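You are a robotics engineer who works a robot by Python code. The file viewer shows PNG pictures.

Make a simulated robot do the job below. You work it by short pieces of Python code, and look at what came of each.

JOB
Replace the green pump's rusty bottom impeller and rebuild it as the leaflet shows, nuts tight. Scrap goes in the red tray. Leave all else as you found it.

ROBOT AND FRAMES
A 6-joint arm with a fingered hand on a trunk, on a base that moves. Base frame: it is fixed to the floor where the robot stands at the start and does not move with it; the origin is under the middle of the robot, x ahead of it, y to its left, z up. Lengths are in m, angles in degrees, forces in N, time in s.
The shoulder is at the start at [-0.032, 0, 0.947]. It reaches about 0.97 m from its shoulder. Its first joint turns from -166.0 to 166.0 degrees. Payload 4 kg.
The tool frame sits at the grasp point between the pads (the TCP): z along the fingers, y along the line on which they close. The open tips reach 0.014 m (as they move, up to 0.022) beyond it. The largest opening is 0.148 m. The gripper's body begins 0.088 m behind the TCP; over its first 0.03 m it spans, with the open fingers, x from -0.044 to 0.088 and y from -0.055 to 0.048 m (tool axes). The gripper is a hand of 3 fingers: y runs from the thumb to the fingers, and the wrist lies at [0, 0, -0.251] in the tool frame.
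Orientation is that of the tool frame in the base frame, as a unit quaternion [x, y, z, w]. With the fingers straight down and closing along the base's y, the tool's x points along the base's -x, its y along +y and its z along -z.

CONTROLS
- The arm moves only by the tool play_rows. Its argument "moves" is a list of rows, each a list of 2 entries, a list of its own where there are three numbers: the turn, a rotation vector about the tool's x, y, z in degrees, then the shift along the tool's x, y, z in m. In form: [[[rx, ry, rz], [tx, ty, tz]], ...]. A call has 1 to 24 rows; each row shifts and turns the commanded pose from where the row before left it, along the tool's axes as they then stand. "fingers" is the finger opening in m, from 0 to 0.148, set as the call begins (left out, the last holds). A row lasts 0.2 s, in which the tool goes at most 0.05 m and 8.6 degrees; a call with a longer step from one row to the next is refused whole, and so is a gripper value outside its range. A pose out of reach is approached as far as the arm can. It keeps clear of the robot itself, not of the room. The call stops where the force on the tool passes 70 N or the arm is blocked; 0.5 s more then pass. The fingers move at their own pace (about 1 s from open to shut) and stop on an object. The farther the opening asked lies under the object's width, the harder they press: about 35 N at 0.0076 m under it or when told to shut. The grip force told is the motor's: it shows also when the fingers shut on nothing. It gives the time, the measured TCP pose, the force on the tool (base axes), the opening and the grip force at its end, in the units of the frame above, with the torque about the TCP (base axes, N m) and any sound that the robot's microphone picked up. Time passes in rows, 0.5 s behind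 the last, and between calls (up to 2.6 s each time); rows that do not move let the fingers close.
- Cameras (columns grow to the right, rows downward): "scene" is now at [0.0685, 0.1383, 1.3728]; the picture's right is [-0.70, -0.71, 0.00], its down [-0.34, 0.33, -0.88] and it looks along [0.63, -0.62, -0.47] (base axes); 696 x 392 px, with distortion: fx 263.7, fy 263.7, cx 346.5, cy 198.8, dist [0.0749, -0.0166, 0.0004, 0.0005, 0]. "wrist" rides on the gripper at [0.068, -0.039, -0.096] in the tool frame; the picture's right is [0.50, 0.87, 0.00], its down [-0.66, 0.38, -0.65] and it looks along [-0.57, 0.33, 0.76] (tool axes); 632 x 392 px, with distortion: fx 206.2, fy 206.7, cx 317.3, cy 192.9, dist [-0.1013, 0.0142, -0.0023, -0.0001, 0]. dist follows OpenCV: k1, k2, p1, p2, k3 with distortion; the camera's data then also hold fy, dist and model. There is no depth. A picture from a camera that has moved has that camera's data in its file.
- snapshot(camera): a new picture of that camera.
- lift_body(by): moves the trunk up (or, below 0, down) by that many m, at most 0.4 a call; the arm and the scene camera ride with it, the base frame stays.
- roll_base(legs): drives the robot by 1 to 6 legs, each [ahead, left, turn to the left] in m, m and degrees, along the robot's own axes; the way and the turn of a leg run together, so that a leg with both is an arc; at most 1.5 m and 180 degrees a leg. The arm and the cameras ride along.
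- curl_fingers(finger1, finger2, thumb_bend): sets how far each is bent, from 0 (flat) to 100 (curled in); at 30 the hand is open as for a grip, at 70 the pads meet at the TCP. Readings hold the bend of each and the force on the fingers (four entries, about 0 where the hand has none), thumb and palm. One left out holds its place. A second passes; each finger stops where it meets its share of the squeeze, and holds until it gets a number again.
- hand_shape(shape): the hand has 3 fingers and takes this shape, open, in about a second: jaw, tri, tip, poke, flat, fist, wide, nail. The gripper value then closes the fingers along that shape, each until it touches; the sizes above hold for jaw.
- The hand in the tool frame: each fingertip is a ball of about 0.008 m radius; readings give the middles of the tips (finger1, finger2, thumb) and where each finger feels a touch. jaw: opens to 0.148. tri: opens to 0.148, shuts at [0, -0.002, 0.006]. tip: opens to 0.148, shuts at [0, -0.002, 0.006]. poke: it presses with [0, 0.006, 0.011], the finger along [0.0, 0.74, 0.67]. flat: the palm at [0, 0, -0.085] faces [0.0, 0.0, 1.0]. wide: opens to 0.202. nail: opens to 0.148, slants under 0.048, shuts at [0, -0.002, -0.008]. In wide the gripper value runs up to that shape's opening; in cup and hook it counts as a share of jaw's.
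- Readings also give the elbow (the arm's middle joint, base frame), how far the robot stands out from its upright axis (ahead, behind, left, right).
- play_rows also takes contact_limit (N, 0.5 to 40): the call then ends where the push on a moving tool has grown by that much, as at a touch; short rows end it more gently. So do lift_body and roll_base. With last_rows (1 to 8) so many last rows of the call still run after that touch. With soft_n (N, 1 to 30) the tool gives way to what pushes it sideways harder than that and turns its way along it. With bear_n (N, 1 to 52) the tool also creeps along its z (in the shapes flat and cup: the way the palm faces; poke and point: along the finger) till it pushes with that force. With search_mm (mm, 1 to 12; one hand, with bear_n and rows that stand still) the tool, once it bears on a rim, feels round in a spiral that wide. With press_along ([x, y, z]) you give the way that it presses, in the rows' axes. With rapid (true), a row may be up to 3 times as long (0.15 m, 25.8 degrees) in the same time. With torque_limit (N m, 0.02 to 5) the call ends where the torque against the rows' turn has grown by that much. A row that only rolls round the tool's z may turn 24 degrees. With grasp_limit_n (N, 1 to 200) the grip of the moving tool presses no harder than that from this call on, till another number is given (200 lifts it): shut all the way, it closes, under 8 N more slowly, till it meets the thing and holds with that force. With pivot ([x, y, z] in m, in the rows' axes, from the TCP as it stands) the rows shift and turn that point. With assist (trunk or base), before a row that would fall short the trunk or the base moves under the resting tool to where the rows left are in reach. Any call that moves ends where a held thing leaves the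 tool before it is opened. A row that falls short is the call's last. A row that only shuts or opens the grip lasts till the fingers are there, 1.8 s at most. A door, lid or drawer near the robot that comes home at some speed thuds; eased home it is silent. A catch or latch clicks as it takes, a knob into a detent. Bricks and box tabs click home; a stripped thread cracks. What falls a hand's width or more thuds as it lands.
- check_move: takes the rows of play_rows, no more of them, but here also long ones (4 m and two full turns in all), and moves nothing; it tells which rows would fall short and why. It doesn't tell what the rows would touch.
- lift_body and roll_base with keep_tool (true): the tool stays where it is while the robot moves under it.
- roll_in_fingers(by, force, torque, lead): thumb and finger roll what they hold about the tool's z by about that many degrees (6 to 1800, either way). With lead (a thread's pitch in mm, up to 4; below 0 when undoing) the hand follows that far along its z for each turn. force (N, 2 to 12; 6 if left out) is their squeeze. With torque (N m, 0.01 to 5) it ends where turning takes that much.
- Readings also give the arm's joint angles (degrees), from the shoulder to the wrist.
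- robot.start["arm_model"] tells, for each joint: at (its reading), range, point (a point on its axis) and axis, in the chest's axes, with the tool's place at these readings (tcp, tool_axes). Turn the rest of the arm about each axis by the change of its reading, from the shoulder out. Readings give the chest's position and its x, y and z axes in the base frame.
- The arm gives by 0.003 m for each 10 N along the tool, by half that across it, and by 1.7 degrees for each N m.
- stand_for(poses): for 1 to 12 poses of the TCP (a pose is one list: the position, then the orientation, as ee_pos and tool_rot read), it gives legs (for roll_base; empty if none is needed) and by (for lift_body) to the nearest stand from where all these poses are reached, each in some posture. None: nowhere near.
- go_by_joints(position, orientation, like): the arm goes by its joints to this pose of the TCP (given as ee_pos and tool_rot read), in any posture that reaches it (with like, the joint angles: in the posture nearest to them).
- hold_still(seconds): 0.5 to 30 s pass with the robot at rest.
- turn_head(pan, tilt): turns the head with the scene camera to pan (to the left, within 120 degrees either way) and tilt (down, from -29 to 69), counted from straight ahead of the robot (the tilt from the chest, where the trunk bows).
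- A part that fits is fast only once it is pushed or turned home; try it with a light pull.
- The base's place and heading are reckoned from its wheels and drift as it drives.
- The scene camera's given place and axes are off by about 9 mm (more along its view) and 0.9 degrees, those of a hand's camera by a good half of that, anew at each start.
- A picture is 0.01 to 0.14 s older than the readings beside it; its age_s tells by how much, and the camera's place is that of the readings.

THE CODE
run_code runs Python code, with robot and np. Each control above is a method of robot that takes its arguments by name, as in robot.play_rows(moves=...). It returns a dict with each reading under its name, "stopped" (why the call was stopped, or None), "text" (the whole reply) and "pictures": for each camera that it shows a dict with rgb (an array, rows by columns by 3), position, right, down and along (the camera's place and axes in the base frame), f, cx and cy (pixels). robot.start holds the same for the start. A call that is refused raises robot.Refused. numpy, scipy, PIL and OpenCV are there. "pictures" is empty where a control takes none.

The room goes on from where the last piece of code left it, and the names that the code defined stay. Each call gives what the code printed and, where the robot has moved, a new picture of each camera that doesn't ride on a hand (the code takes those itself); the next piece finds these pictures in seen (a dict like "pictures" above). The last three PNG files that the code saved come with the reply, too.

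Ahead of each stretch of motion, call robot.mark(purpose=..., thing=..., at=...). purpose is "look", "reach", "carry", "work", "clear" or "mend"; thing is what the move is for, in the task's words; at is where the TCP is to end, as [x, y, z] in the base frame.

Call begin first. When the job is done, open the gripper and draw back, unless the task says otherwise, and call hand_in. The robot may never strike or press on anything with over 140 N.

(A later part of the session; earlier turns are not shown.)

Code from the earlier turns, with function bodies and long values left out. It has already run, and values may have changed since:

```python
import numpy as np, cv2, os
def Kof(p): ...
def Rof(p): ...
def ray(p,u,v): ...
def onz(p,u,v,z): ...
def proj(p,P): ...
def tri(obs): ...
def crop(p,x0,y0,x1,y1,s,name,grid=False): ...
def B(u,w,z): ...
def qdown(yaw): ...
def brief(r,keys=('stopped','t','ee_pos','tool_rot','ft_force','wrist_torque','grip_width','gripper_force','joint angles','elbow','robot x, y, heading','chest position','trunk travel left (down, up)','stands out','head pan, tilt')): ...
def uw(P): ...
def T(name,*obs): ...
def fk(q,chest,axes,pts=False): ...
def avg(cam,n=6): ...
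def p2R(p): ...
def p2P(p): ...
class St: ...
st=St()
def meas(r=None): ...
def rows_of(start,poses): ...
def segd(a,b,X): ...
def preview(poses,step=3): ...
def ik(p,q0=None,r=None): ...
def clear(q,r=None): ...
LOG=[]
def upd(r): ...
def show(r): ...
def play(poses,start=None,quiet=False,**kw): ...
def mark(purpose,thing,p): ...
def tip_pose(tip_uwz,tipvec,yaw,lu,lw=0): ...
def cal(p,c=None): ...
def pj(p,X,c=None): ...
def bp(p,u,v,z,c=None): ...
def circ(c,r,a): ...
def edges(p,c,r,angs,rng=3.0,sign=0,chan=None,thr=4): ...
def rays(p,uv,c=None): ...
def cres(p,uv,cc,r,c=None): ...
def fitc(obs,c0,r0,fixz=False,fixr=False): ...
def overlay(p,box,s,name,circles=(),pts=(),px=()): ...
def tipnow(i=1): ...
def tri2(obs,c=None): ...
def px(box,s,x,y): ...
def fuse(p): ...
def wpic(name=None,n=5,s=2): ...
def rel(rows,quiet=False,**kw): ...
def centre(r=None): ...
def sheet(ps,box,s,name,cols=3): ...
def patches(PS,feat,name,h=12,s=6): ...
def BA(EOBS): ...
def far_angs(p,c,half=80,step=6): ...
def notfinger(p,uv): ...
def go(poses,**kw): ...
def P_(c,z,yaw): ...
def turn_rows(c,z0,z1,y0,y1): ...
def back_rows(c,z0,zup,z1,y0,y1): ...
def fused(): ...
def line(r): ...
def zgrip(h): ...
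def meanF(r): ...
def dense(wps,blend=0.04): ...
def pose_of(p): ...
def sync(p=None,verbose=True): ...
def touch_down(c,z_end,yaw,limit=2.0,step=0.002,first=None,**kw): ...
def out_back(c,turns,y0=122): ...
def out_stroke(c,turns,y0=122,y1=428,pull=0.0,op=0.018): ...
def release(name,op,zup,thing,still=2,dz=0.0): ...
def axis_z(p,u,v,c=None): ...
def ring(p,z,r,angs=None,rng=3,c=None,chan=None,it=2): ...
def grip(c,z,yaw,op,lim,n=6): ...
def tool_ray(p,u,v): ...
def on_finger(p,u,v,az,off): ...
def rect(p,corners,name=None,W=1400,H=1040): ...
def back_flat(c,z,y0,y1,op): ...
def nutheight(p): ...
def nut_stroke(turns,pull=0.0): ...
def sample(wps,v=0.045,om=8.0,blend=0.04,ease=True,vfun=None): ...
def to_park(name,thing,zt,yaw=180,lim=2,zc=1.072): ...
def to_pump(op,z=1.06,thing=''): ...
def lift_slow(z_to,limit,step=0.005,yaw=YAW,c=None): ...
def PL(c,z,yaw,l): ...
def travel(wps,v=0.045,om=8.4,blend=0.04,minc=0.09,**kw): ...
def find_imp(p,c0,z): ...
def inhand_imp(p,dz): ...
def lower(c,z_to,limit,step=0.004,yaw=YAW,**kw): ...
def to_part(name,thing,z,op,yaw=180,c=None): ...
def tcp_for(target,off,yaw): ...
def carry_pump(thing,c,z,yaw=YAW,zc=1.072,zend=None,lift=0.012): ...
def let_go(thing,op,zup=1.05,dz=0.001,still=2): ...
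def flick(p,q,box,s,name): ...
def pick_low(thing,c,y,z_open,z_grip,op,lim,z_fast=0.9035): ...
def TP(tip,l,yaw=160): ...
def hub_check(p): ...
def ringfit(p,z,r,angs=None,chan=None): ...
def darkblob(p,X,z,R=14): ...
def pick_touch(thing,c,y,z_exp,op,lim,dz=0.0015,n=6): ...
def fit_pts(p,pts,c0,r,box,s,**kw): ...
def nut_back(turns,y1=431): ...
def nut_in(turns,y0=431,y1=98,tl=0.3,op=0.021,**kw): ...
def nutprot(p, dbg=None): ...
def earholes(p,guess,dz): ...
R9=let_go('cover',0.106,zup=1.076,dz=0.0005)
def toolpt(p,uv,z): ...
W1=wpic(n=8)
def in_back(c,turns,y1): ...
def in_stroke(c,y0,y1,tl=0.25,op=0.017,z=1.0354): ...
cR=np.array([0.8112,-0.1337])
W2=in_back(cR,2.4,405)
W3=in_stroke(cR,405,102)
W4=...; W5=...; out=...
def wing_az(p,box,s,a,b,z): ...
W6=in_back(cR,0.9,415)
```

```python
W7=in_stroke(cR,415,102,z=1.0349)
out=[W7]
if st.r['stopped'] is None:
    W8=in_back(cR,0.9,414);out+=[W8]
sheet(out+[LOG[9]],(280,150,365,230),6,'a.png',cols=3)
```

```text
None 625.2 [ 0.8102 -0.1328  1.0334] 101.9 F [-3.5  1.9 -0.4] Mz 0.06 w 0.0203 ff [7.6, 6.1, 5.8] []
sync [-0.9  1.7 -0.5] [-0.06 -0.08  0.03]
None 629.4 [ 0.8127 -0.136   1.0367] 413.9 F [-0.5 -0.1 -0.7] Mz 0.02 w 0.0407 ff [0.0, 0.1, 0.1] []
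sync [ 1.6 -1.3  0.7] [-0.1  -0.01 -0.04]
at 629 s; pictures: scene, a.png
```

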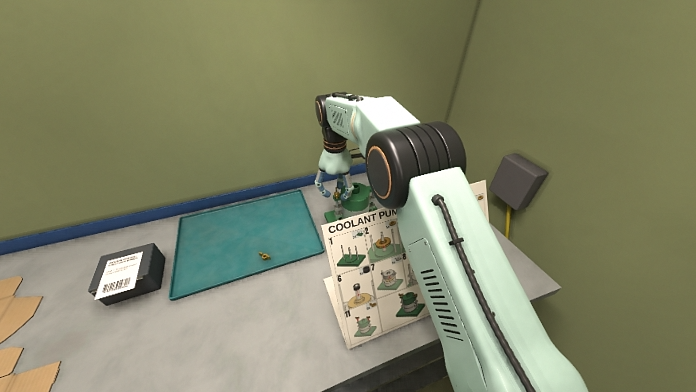

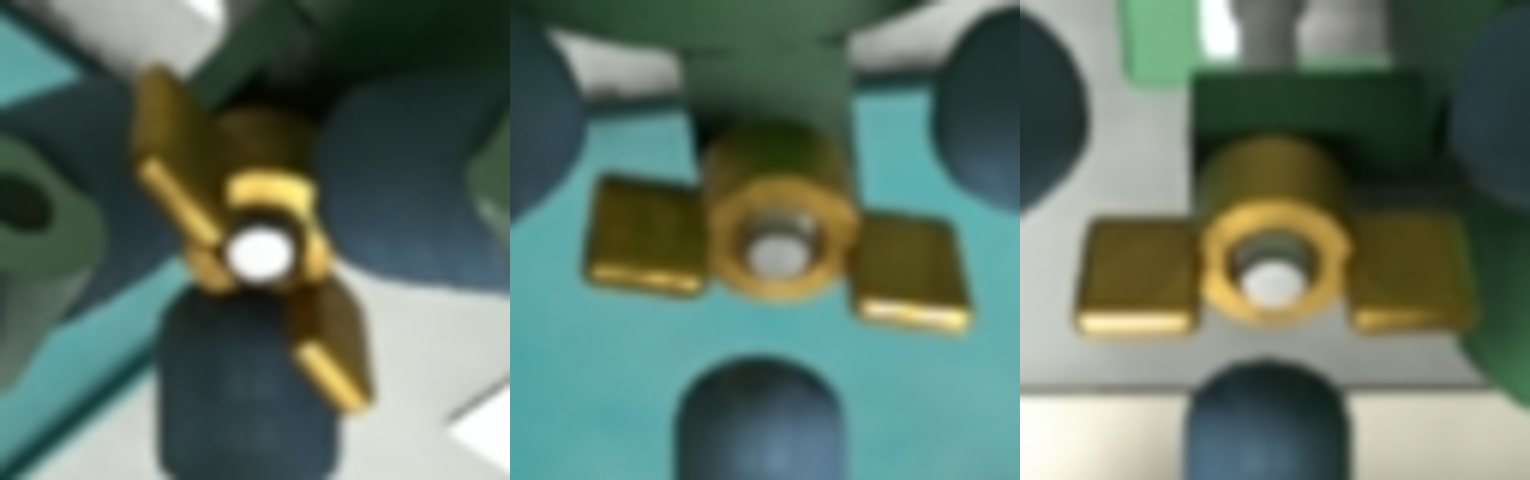

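```python
z=1.0346
ys=[406]+list(np.linspace(390,186,10))+list(np.linspace(172,102,8))
rows=[P_(cR,z,406)]+[P_(cR,z-0.0003*(406-y)/300,y) for y in ys[1:]]
r=go(rows,fingers=0.016,grasp_limit_n=15,torque_limit=0.25);
W9=sync(wpic(n=8))
sheet([W9,LOG[11]],(270,140,375,240),7,'a.png',cols=2)
```

```text
stop: None t 633.6 pose [ 0.8115 -0.133   1.036 ] [101.8   0.2   0. ] F [2.2 0.  3.6] M [ 0.03 -0.03  0.08] w 0.0187 gf 5.2 bend [67.0, 68.0, 65.0] ff [6.0, 3.6, 0.0, 0.0, 1.1, 0.1] q [-0.3, 46.5, 0.0, 54.4, -0.1, 73.1, 167.8]
    touch: [[0.0093, 0.0063, 0.0052], [-0.0074, 0.0037, 0.0075], [-0.0002, -0.0076, 0.0076]] | joints allow a turn about the tool's z of: [0.0, -340.0]
sync [ 0.2 -0.3  1.9] [-0.23  0.13  0.01]
at 634 s; pictures: scene, a.png
```

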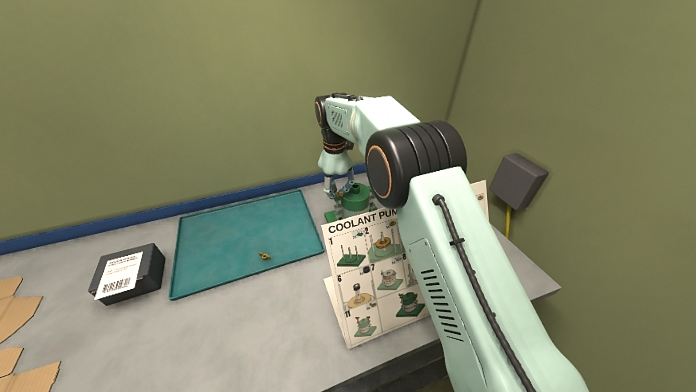

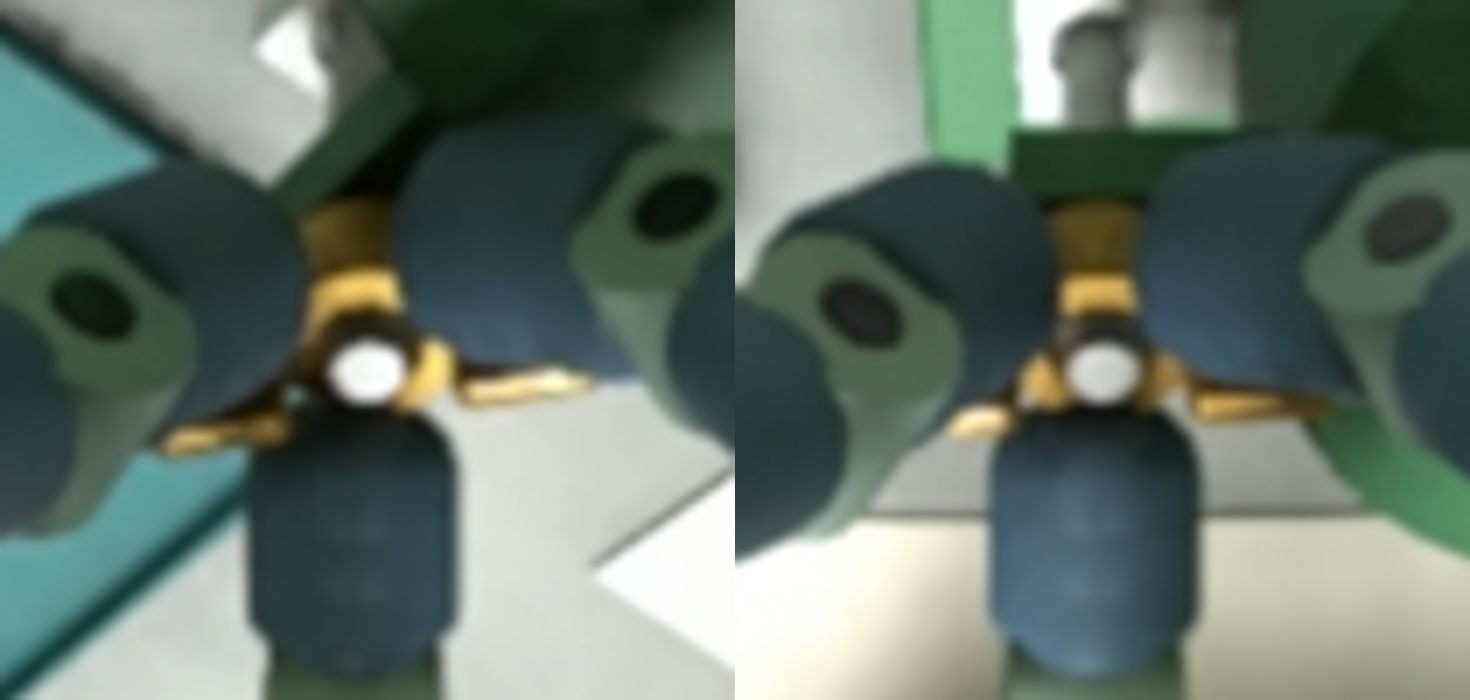

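```python
az=wing_az(W9,(270,140),7,(590,380),(165,443),1.037);print(az)
y0=round(102+180-az[1]);print(y0)
s=st.cmd;r=go(back_rows(cR,s[2],1.057,1.0350,s[3],y0),fingers=0.040,quiet=True);line(r);W10=sync(wpic(n=8))
print(np.round(st.cmd,4))
sheet([W10,LOG[9]],(280,150,365,230),8,'a.png',cols=2)
```

```text
(np.float64(48.4), np.float64(-11.6), np.float64(0.0364))
294
None 637.7 [ 0.8105 -0.1349  1.0335] 294.4 F [-0.3  0.7 -0.6] Mz -0.02 w 0.0407 ff [0.0, 0.1, 0.0] []
sync [-0.  -0.8 -1.5] [ 0.33  0.21 -0.04]
[  0.8112  -0.1345   1.0335 294.3326   0.2091  -0.0395]
at 638 s; pictures: scene, a.png
```

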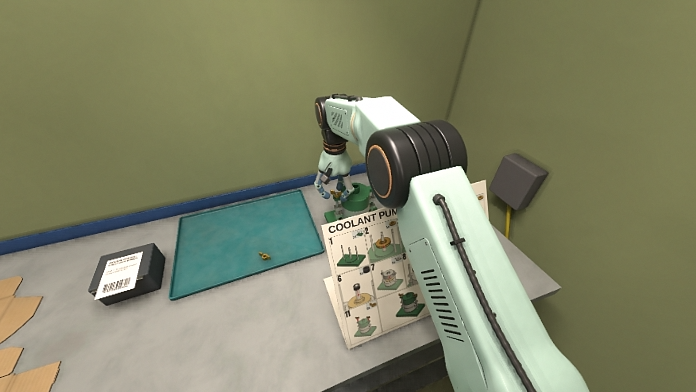

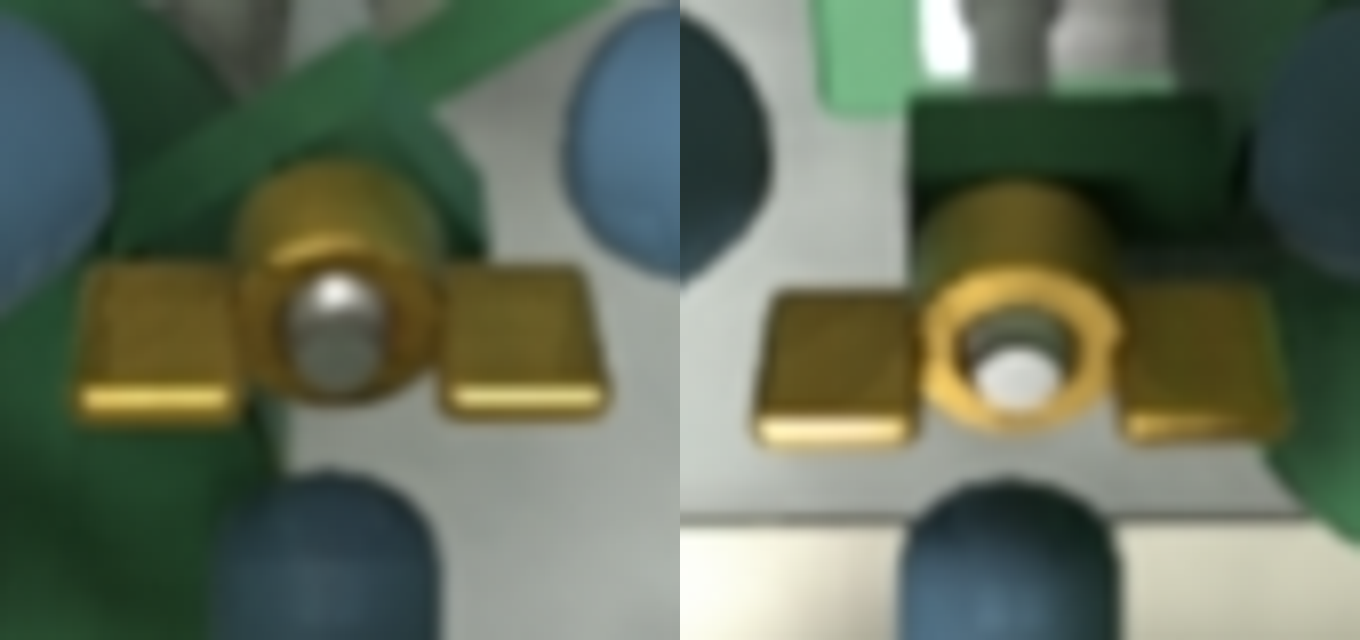

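```python
z=1.0326;c=np.array([0.8112,-0.1339])
mark('work','wing nut',P_(c,z,230))
rows=[P_(c,z,294)]*3+[P_(c,z,y) for y in np.arange(288,173,-6)]
r=go(rows,fingers=0.010,grasp_limit_n=25,torque_limit=0.3);
W11=sync(wpic(n=8))
crop(W11,200,80,440,270,5,'a.png')
```

```text
stop: None t 643.4 pose [ 0.8125 -0.1313  1.0329] [173.8   0.1   0. ] F [2.8 4.  1.8] M [ 0.11 -0.1   0.06] w 0.0184 gf 25.1 bend [69.0, 69.0, 67.0] ff [20.0, 20.0, 0.0, 0.1, 26.8, 0.0] q [-0.5, 46.8, 0.0, 54.1, 0.1, 73.0, 95.9]
    touch: [[0.007, 0.0033, 0.0054], [-0.0113, -0.0001, 0.0054], [-0.0011, -0.0048, 0.0052]] | joints allow a turn about the tool's z of: [70.0, -260.0]
sync [1.5 2.5 1.1] [-0.15  0.16  0.09]
at 643 s; pictures: scene, a.png
```

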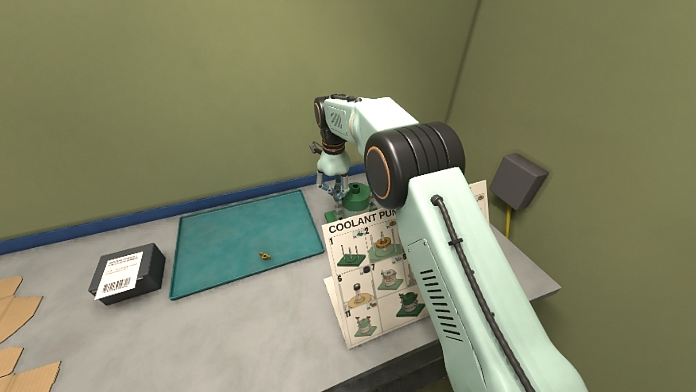

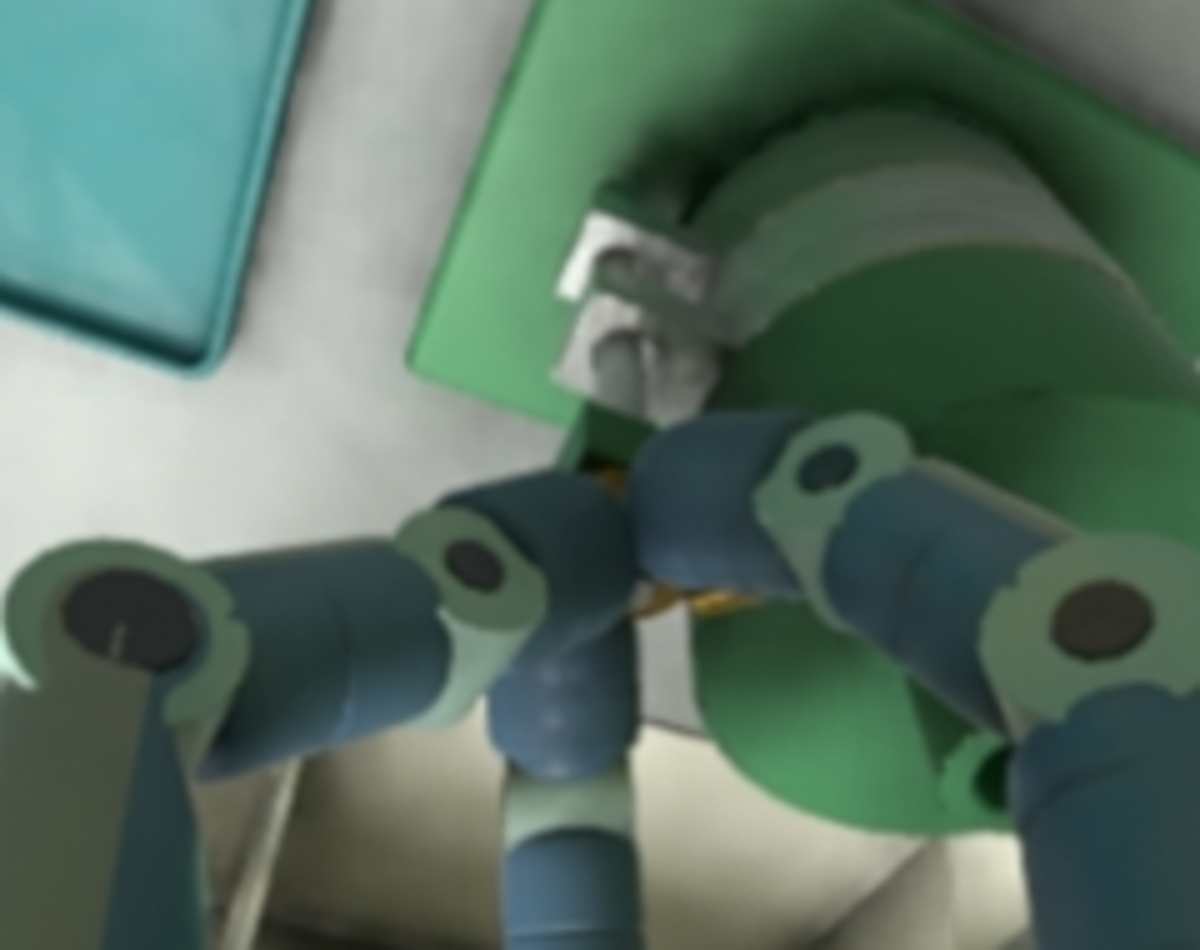

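```python
print(st.r['text'])
overlay(W11,(270,140,375,240),10,'a.png',pts=[W11['P']+np.array(st.r['fingertips'])@W11['Rt'].T,np.array([[0.8112,-0.1339,1.0325]])],circles=[(np.array([0.8112,-0.1339,1.0287]),0.0078),(np.array([0.8112,-0.1339,1.0367]),0.019)])
ps=avg('scene',8);crop(ps,305,155,395,225,12,'b.png')
```

```text
t: 643.4
ee_pos: [0.7095, -0.4172, 1.0329]
tool_rot: [0.971, -0.237, 0.001, 0.0]
ft_force: [4.1, 2.7, 1.8]
wrist_torque: [0.07, -0.13, 0.06]
grip_width: 0.0184
gripper_force: 25.1
shape: jaw
bend: [69.0, 69.0, 67.0]
finger forces: [20.0, 20.0, 0.0, 0.1, 26.8, 0.0]
fingertips: [[0.0096, 0.0048, 0.0029], [-0.0141, 0.0016, 0.0044], [-0.0001, -0.0048, -0.0011]]
touch: [[0.007, 0.0033, 0.0054], [-0.0113, -0.0001, 0.0054], [-0.0011, -0.0048, 0.0052]]
joint angles: [-0.5, 46.8, 0.0, 54.1, 0.1, 73.0, 95.9]
elbow: [0.389, -0.2929, 1.3493]
joints allow a turn about the tool's z of: [70.0, -260.0]
trunk travel left (down, up): [-0.298, 0.019]
robot x, y, heading: [0.1099, -0.18, -21.8]
stands out: [0.745, 0.26, 0.358, 0.26]
chest position: [0.0639, -0.164, 1.1539]
chest axes: [[0.9227, -0.3718, -0.1022], [0.3737, 0.9276, -0.0005], [0.095, -0.0377, 0.9948]]
head pan, tilt: [-19.9, 42.1]
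at 643 s; pictures: a.png, b.png
```

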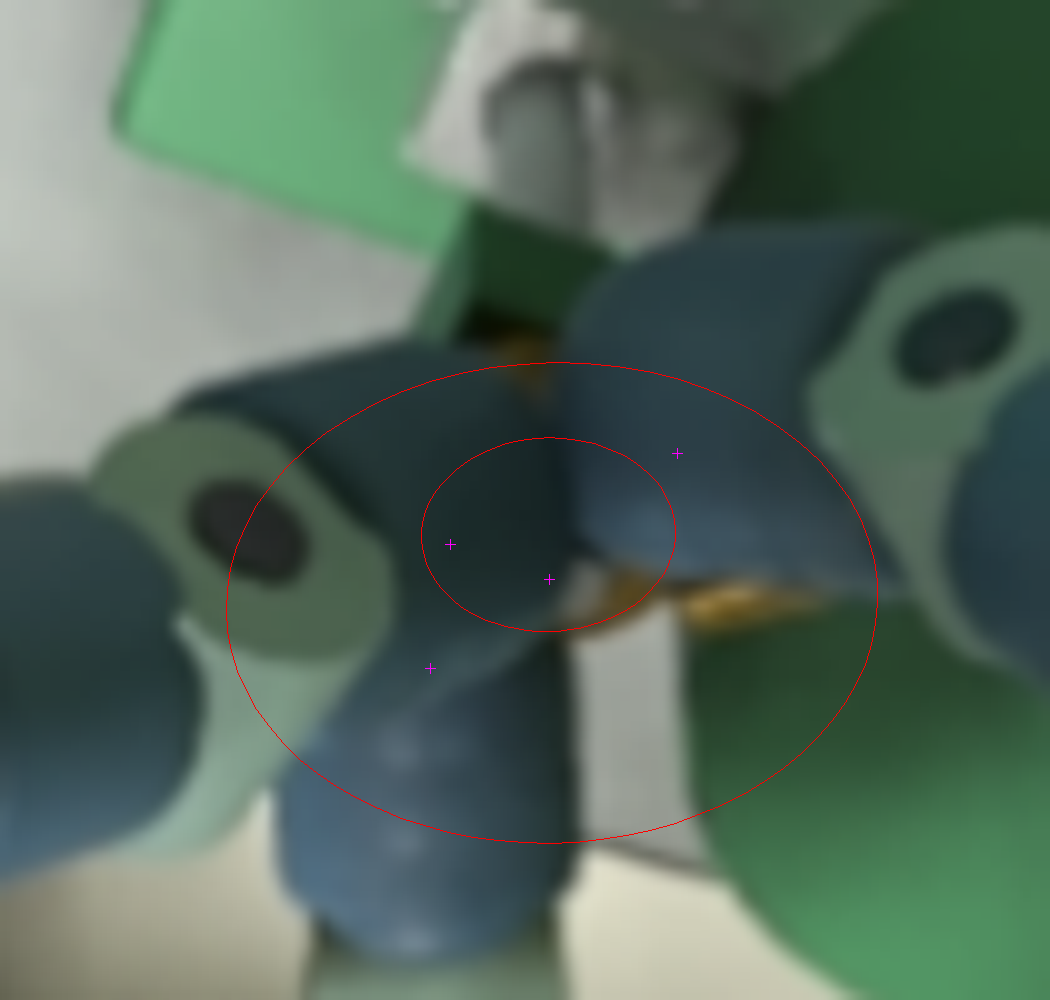

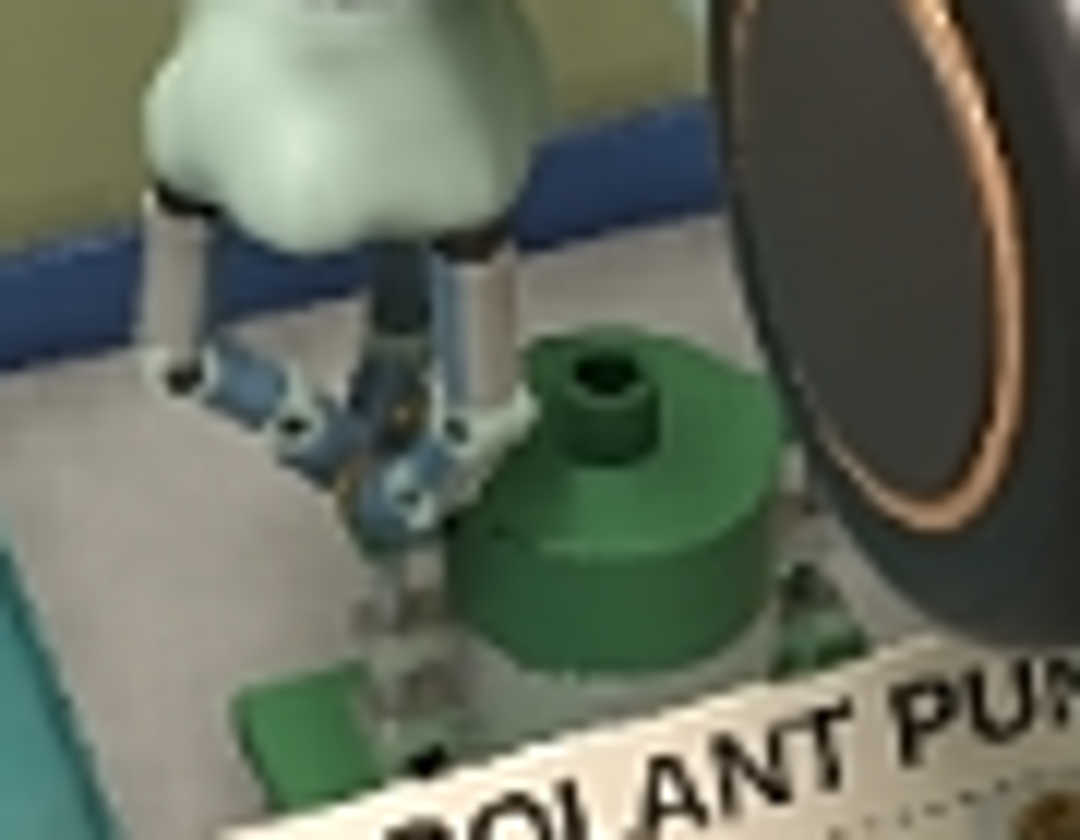

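```python
W11=wpic(n=12)
sheet([W11,LOG[12]],(300,70,632,330),2.4,'a.png',cols=2)
sheet([W9,W7,W10,W8],(160,0,632,300),1.7,'b.png',cols=2)
C0=np.array([0.8118,-0.1960])
overlay(W11,(300,70,560,290),5,'c.png',circles=[(np.r_[C0,1.018],0.0468),(np.r_[C0,0.975],0.0468),(np.r_[C0,1.0405],0.0148)])
```

```text
at 643 s; pictures: a.png, b.png, c.png
```

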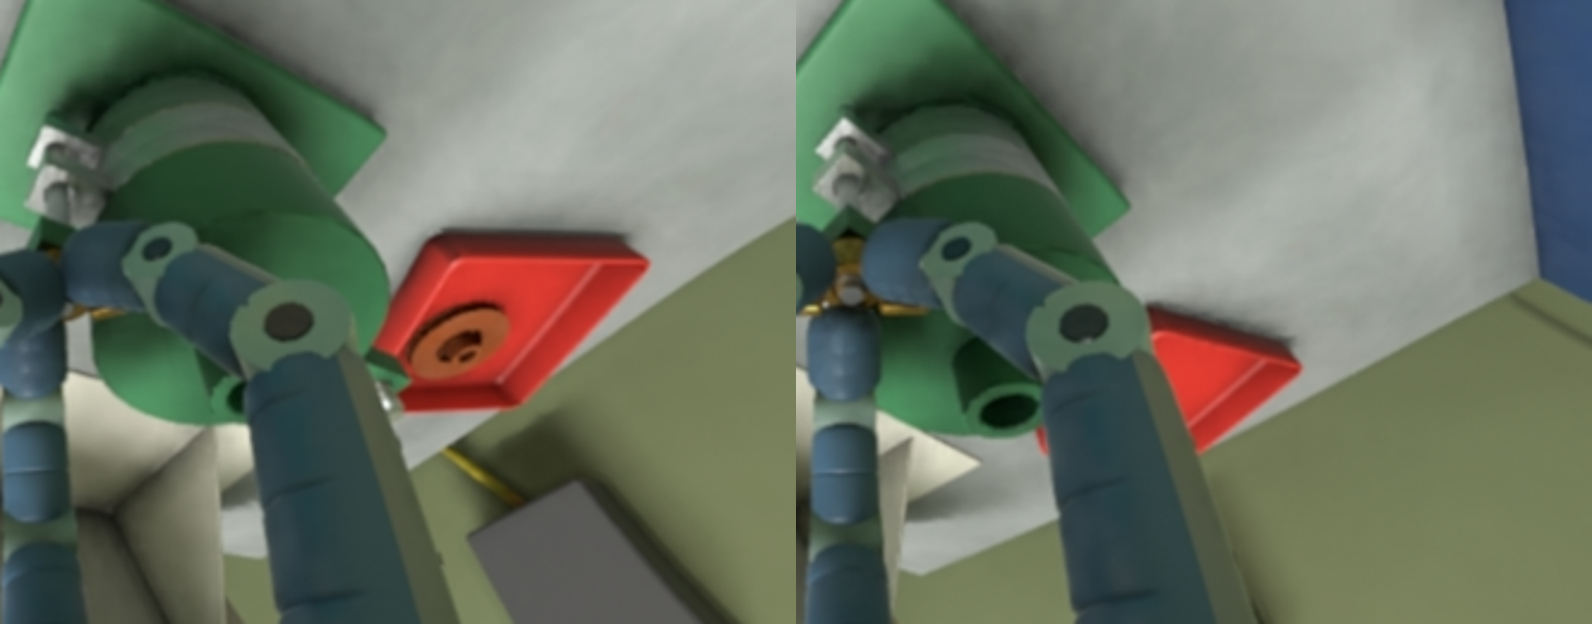

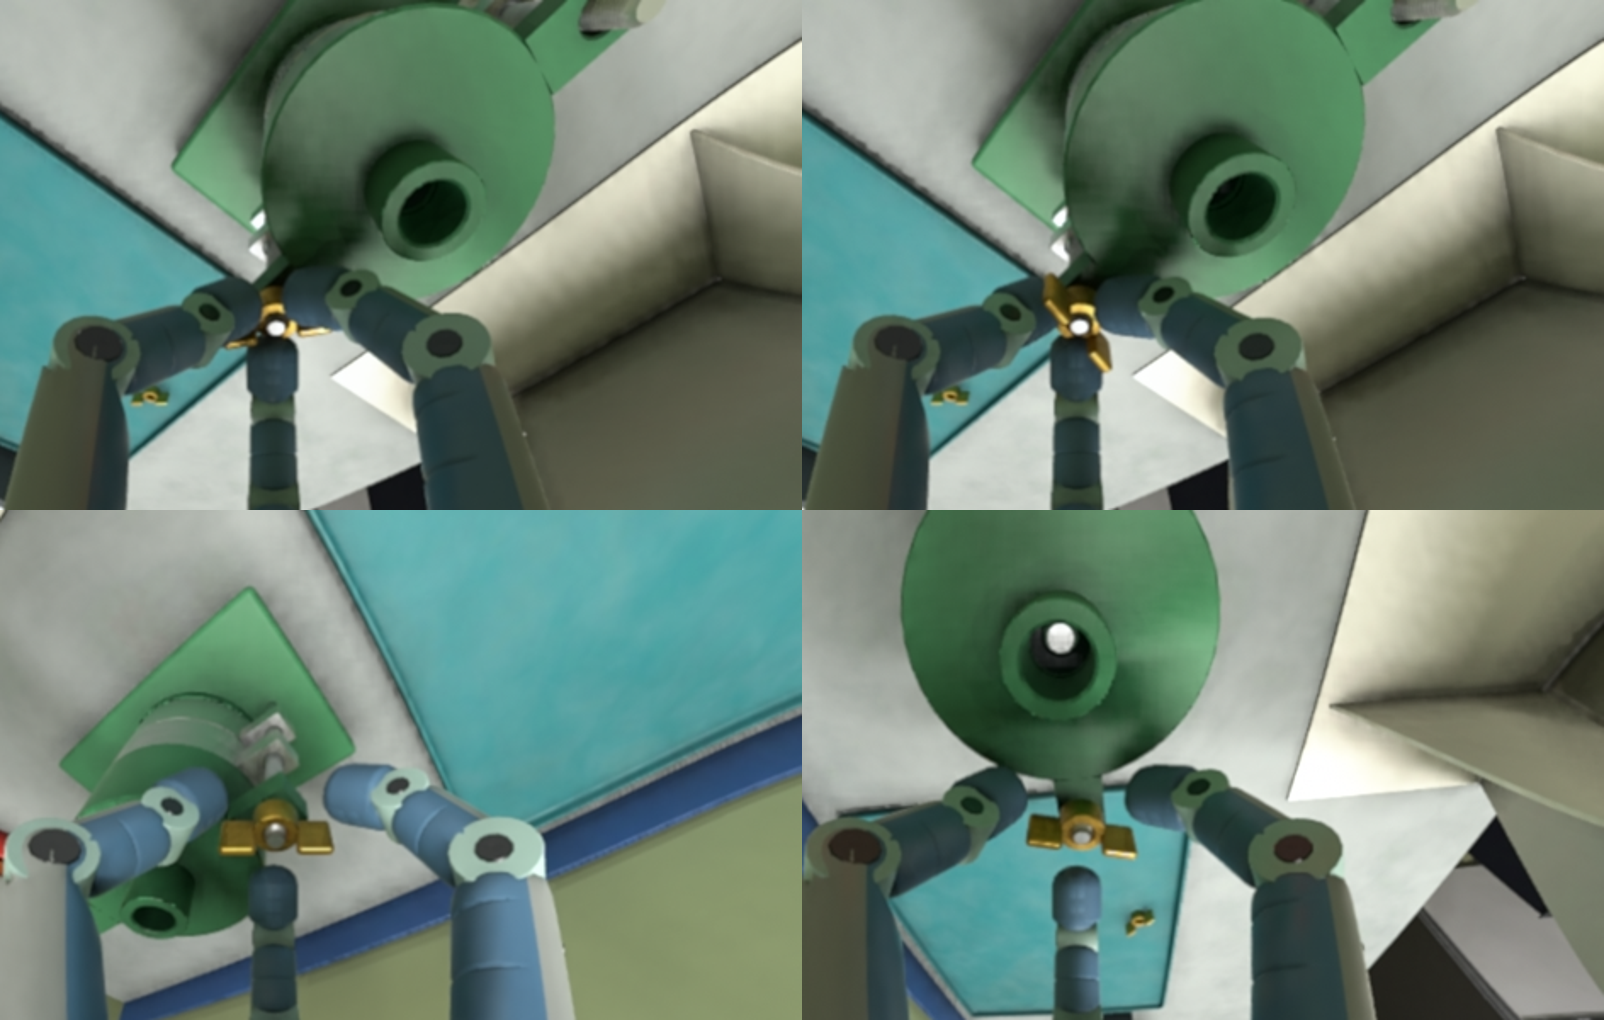

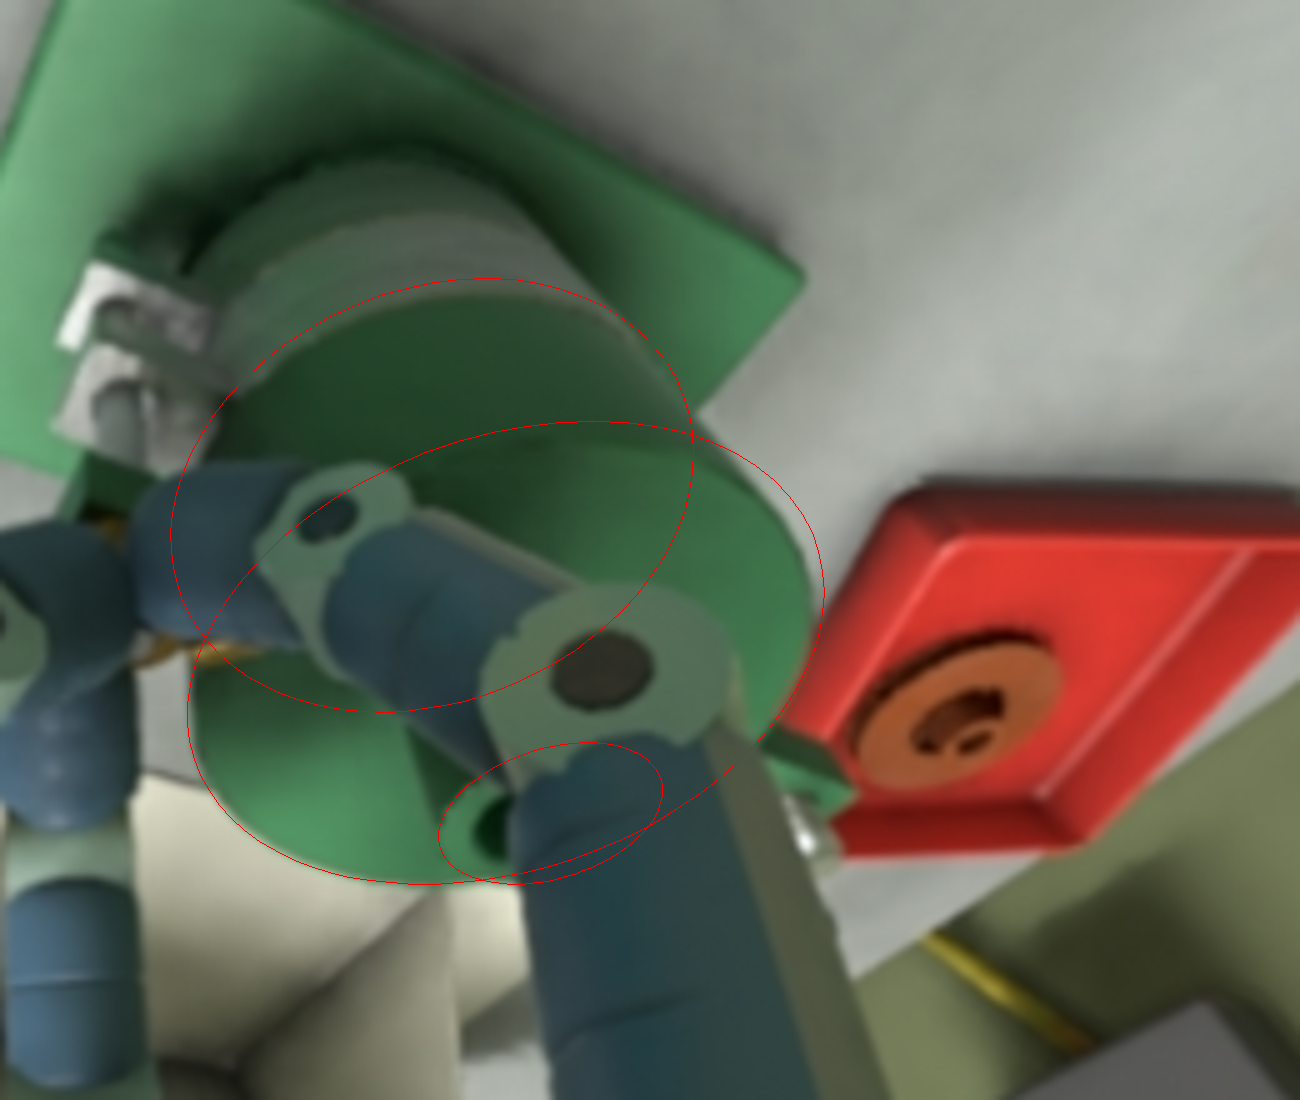

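```python
crop(R9,370,120,425,175,16,'a.png')
RB_tip=bp(R9,*px((200,30),3.3,672,424),1.0325)
q=LOG[39]
crop(q,370,120,425,175,16,'b.png')
overlay(W11,(440,205,490,255),18,'c.png',pts=[RB_tip[None]],circles=[(np.r_[RB_tip[:2],1.018],0.0045),(RB_tip,0.00275)])
```

```text
at 643 s; pictures: a.png, b.png, c.png
```

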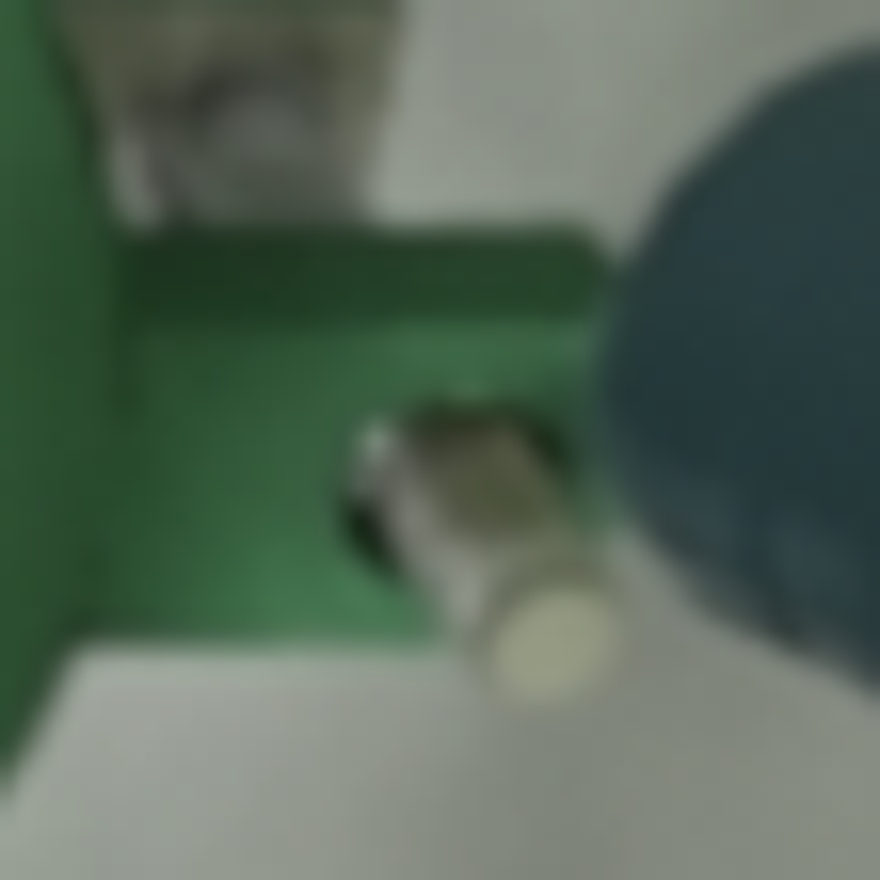

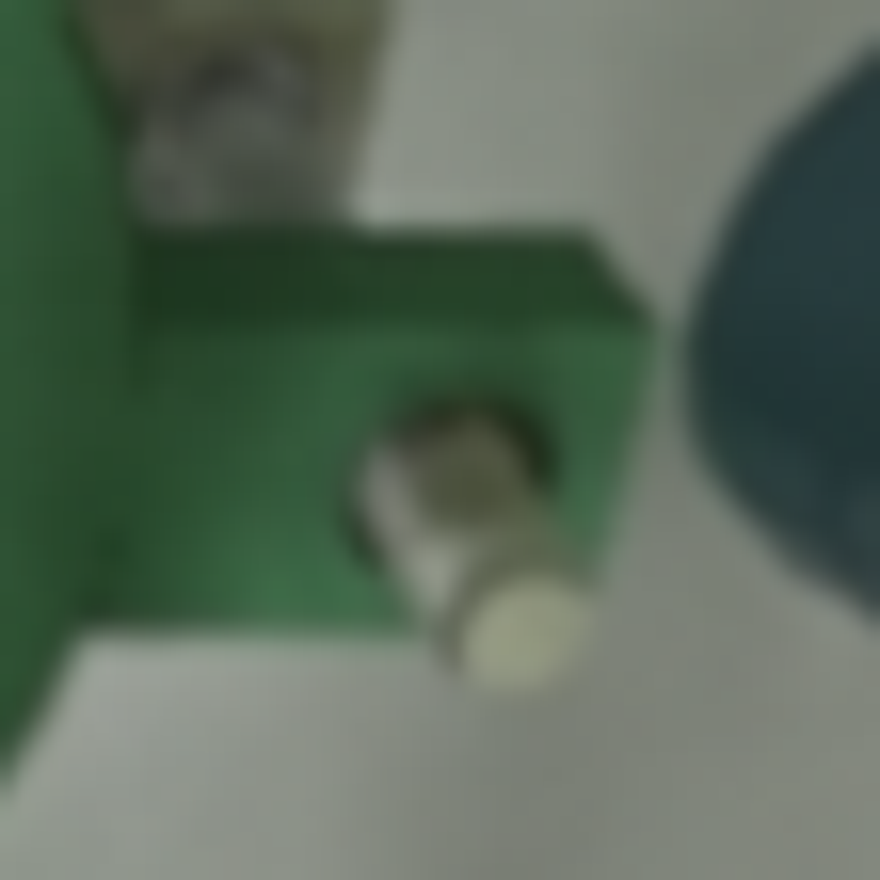

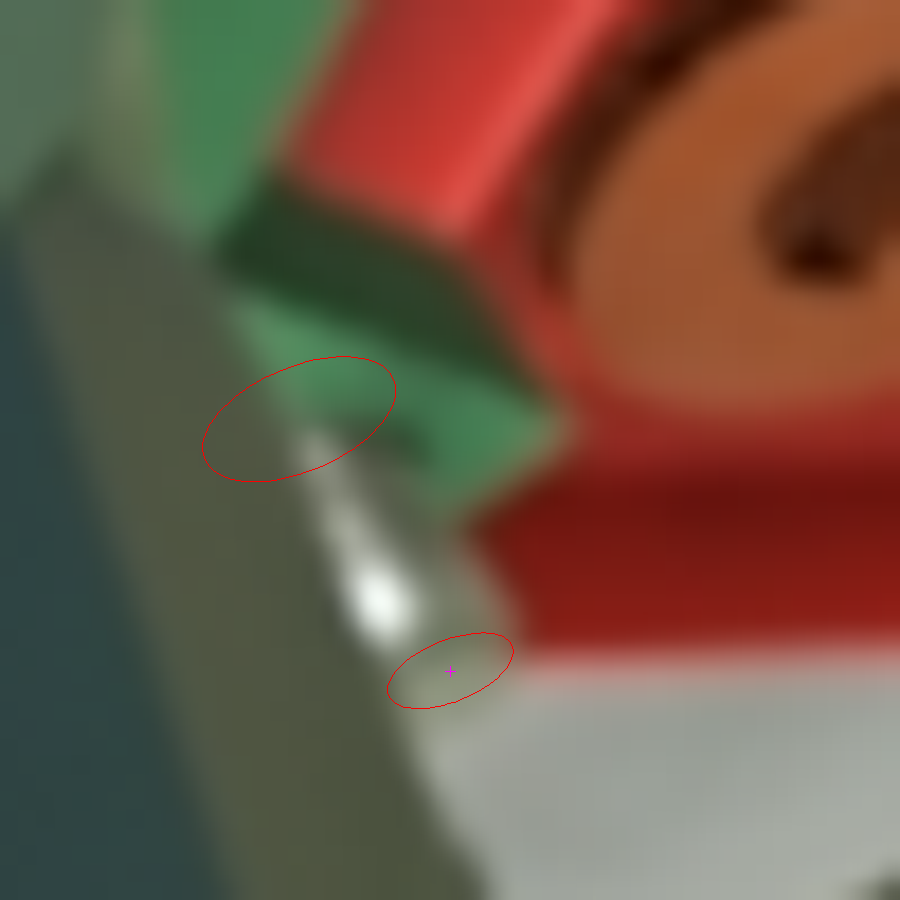

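```python
c=np.array([0.8112,-0.1339]);z=1.0338
mark('mend','wing nut',P_(c,z,345))
r=go([P_(c,z,174)]*2+turn_rows(c,z,z+0.0004,174,345),fingers=0.019,grasp_limit_n=12);
W12=sync(wpic(n=10))
crop(W12,270,140,375,240,8,'a.png');crop(W12,0,0,632,392,2.4,'b.png')
```

```text
stop: None t 645.9 pose [ 0.8071 -0.1354  1.0345] [344.8  -0.1  -0.1] F [-3.9 -1.7  2.2] M [0.02 0.04 0.02] w 0.0189 gf 0.0 bend [69.0, 68.0, 67.0] ff [2.5, 3.8, 0.0, 0.0, 7.7, 0.0] q [-0.1, 46.2, 0.0, 55.1, 0.0, 73.0, -75.3]
    touch: [[0.0057, 0.0046, 0.006], [-0.01, 0.0023, 0.006], [-0.0025, -0.0053, 0.0074]] | joints allow a turn about the tool's z of: [240.0, -90.0]
sync [-2.2 -2.   1. ] [-0.26 -0.08 -0.06]
at 646 s; pictures: scene, a.png, b.png
```

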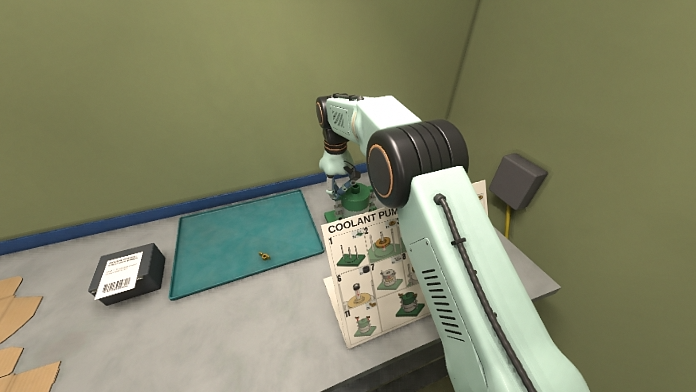

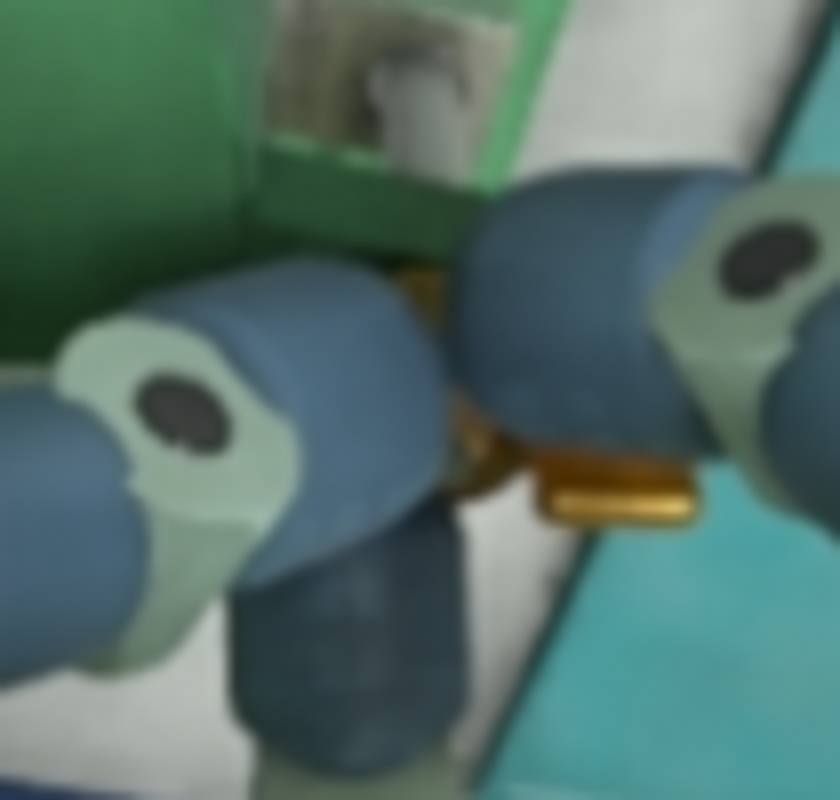

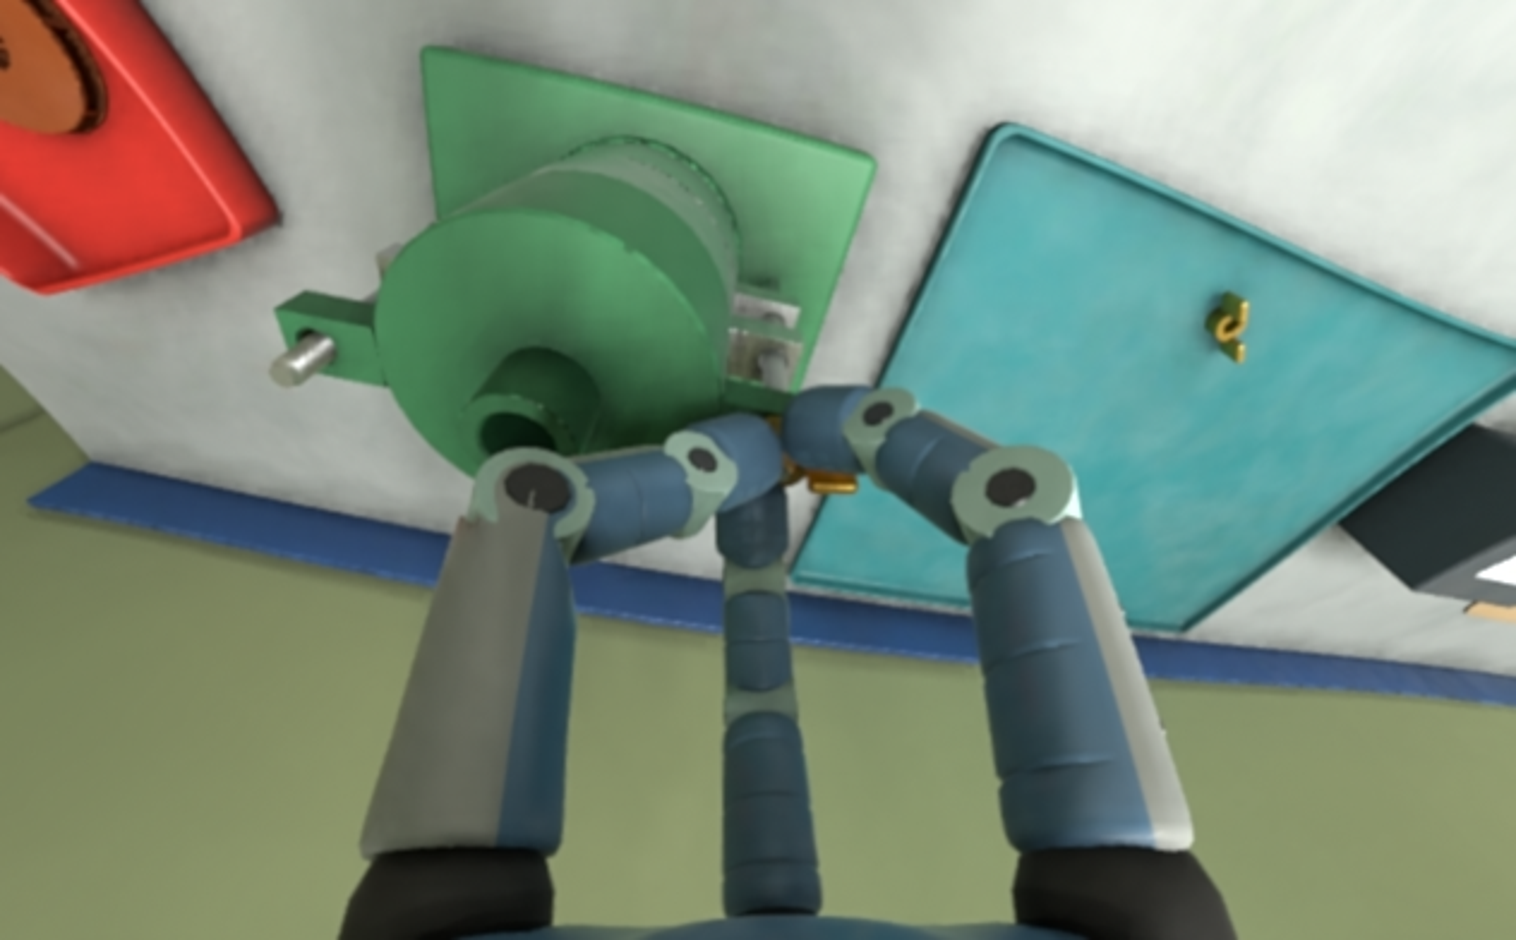

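```python
print(st.r['fingertips'])
overlay(W12,(100,110,170,175),12,'a.png',pts=[RB_tip[None]],circles=[(np.r_[RB_tip[:2],1.018],0.0045),(RB_tip,0.00275)])
s=st.cmd.copy()
mark('clear','wing nut',P_(s[:2],1.062,345))
r=go([P_(s[:2]+[-0.0004,0],z,345) for z in np.arange(1.038,1.0585,0.004)],contact_limit=9);
print(r['fingertips'])
W13=sync(wpic(n=10));crop(W13,270,110,375,240,7,'b.png')
```

```text
[[0.0122, 0.0053, 0.0043], [-0.015, 0.002, 0.0041], [-0.0003, -0.0058, -0.0009]]
stop: None t 647.6 pose [ 0.808  -0.1358  1.0566] [345.3  -0.1  -0.1] F [0.9 0.  0. ] M [-0.01  0.04  0.02] w 0.0189 gf 0.2 bend [66.0, 66.0, 65.0] ff [0.0, 0.0, 0.1, 0.1, 0.1, 0.0] q [-0.2, 45.5, 0.0, 52.8, -0.1, 76.0, -75.7]
    joints allow a turn about the tool's z of: [240.0, -90.0]
[[0.0136, 0.0073, 0.0043], [-0.0136, 0.0068, 0.0048], [-0.0004, -0.0148, 0.005]]
sync [ 1.1  0.9 -1. ] [ 0.26 -0.09 -0.1 ]
at 648 s; pictures: scene, a.png, b.png
```

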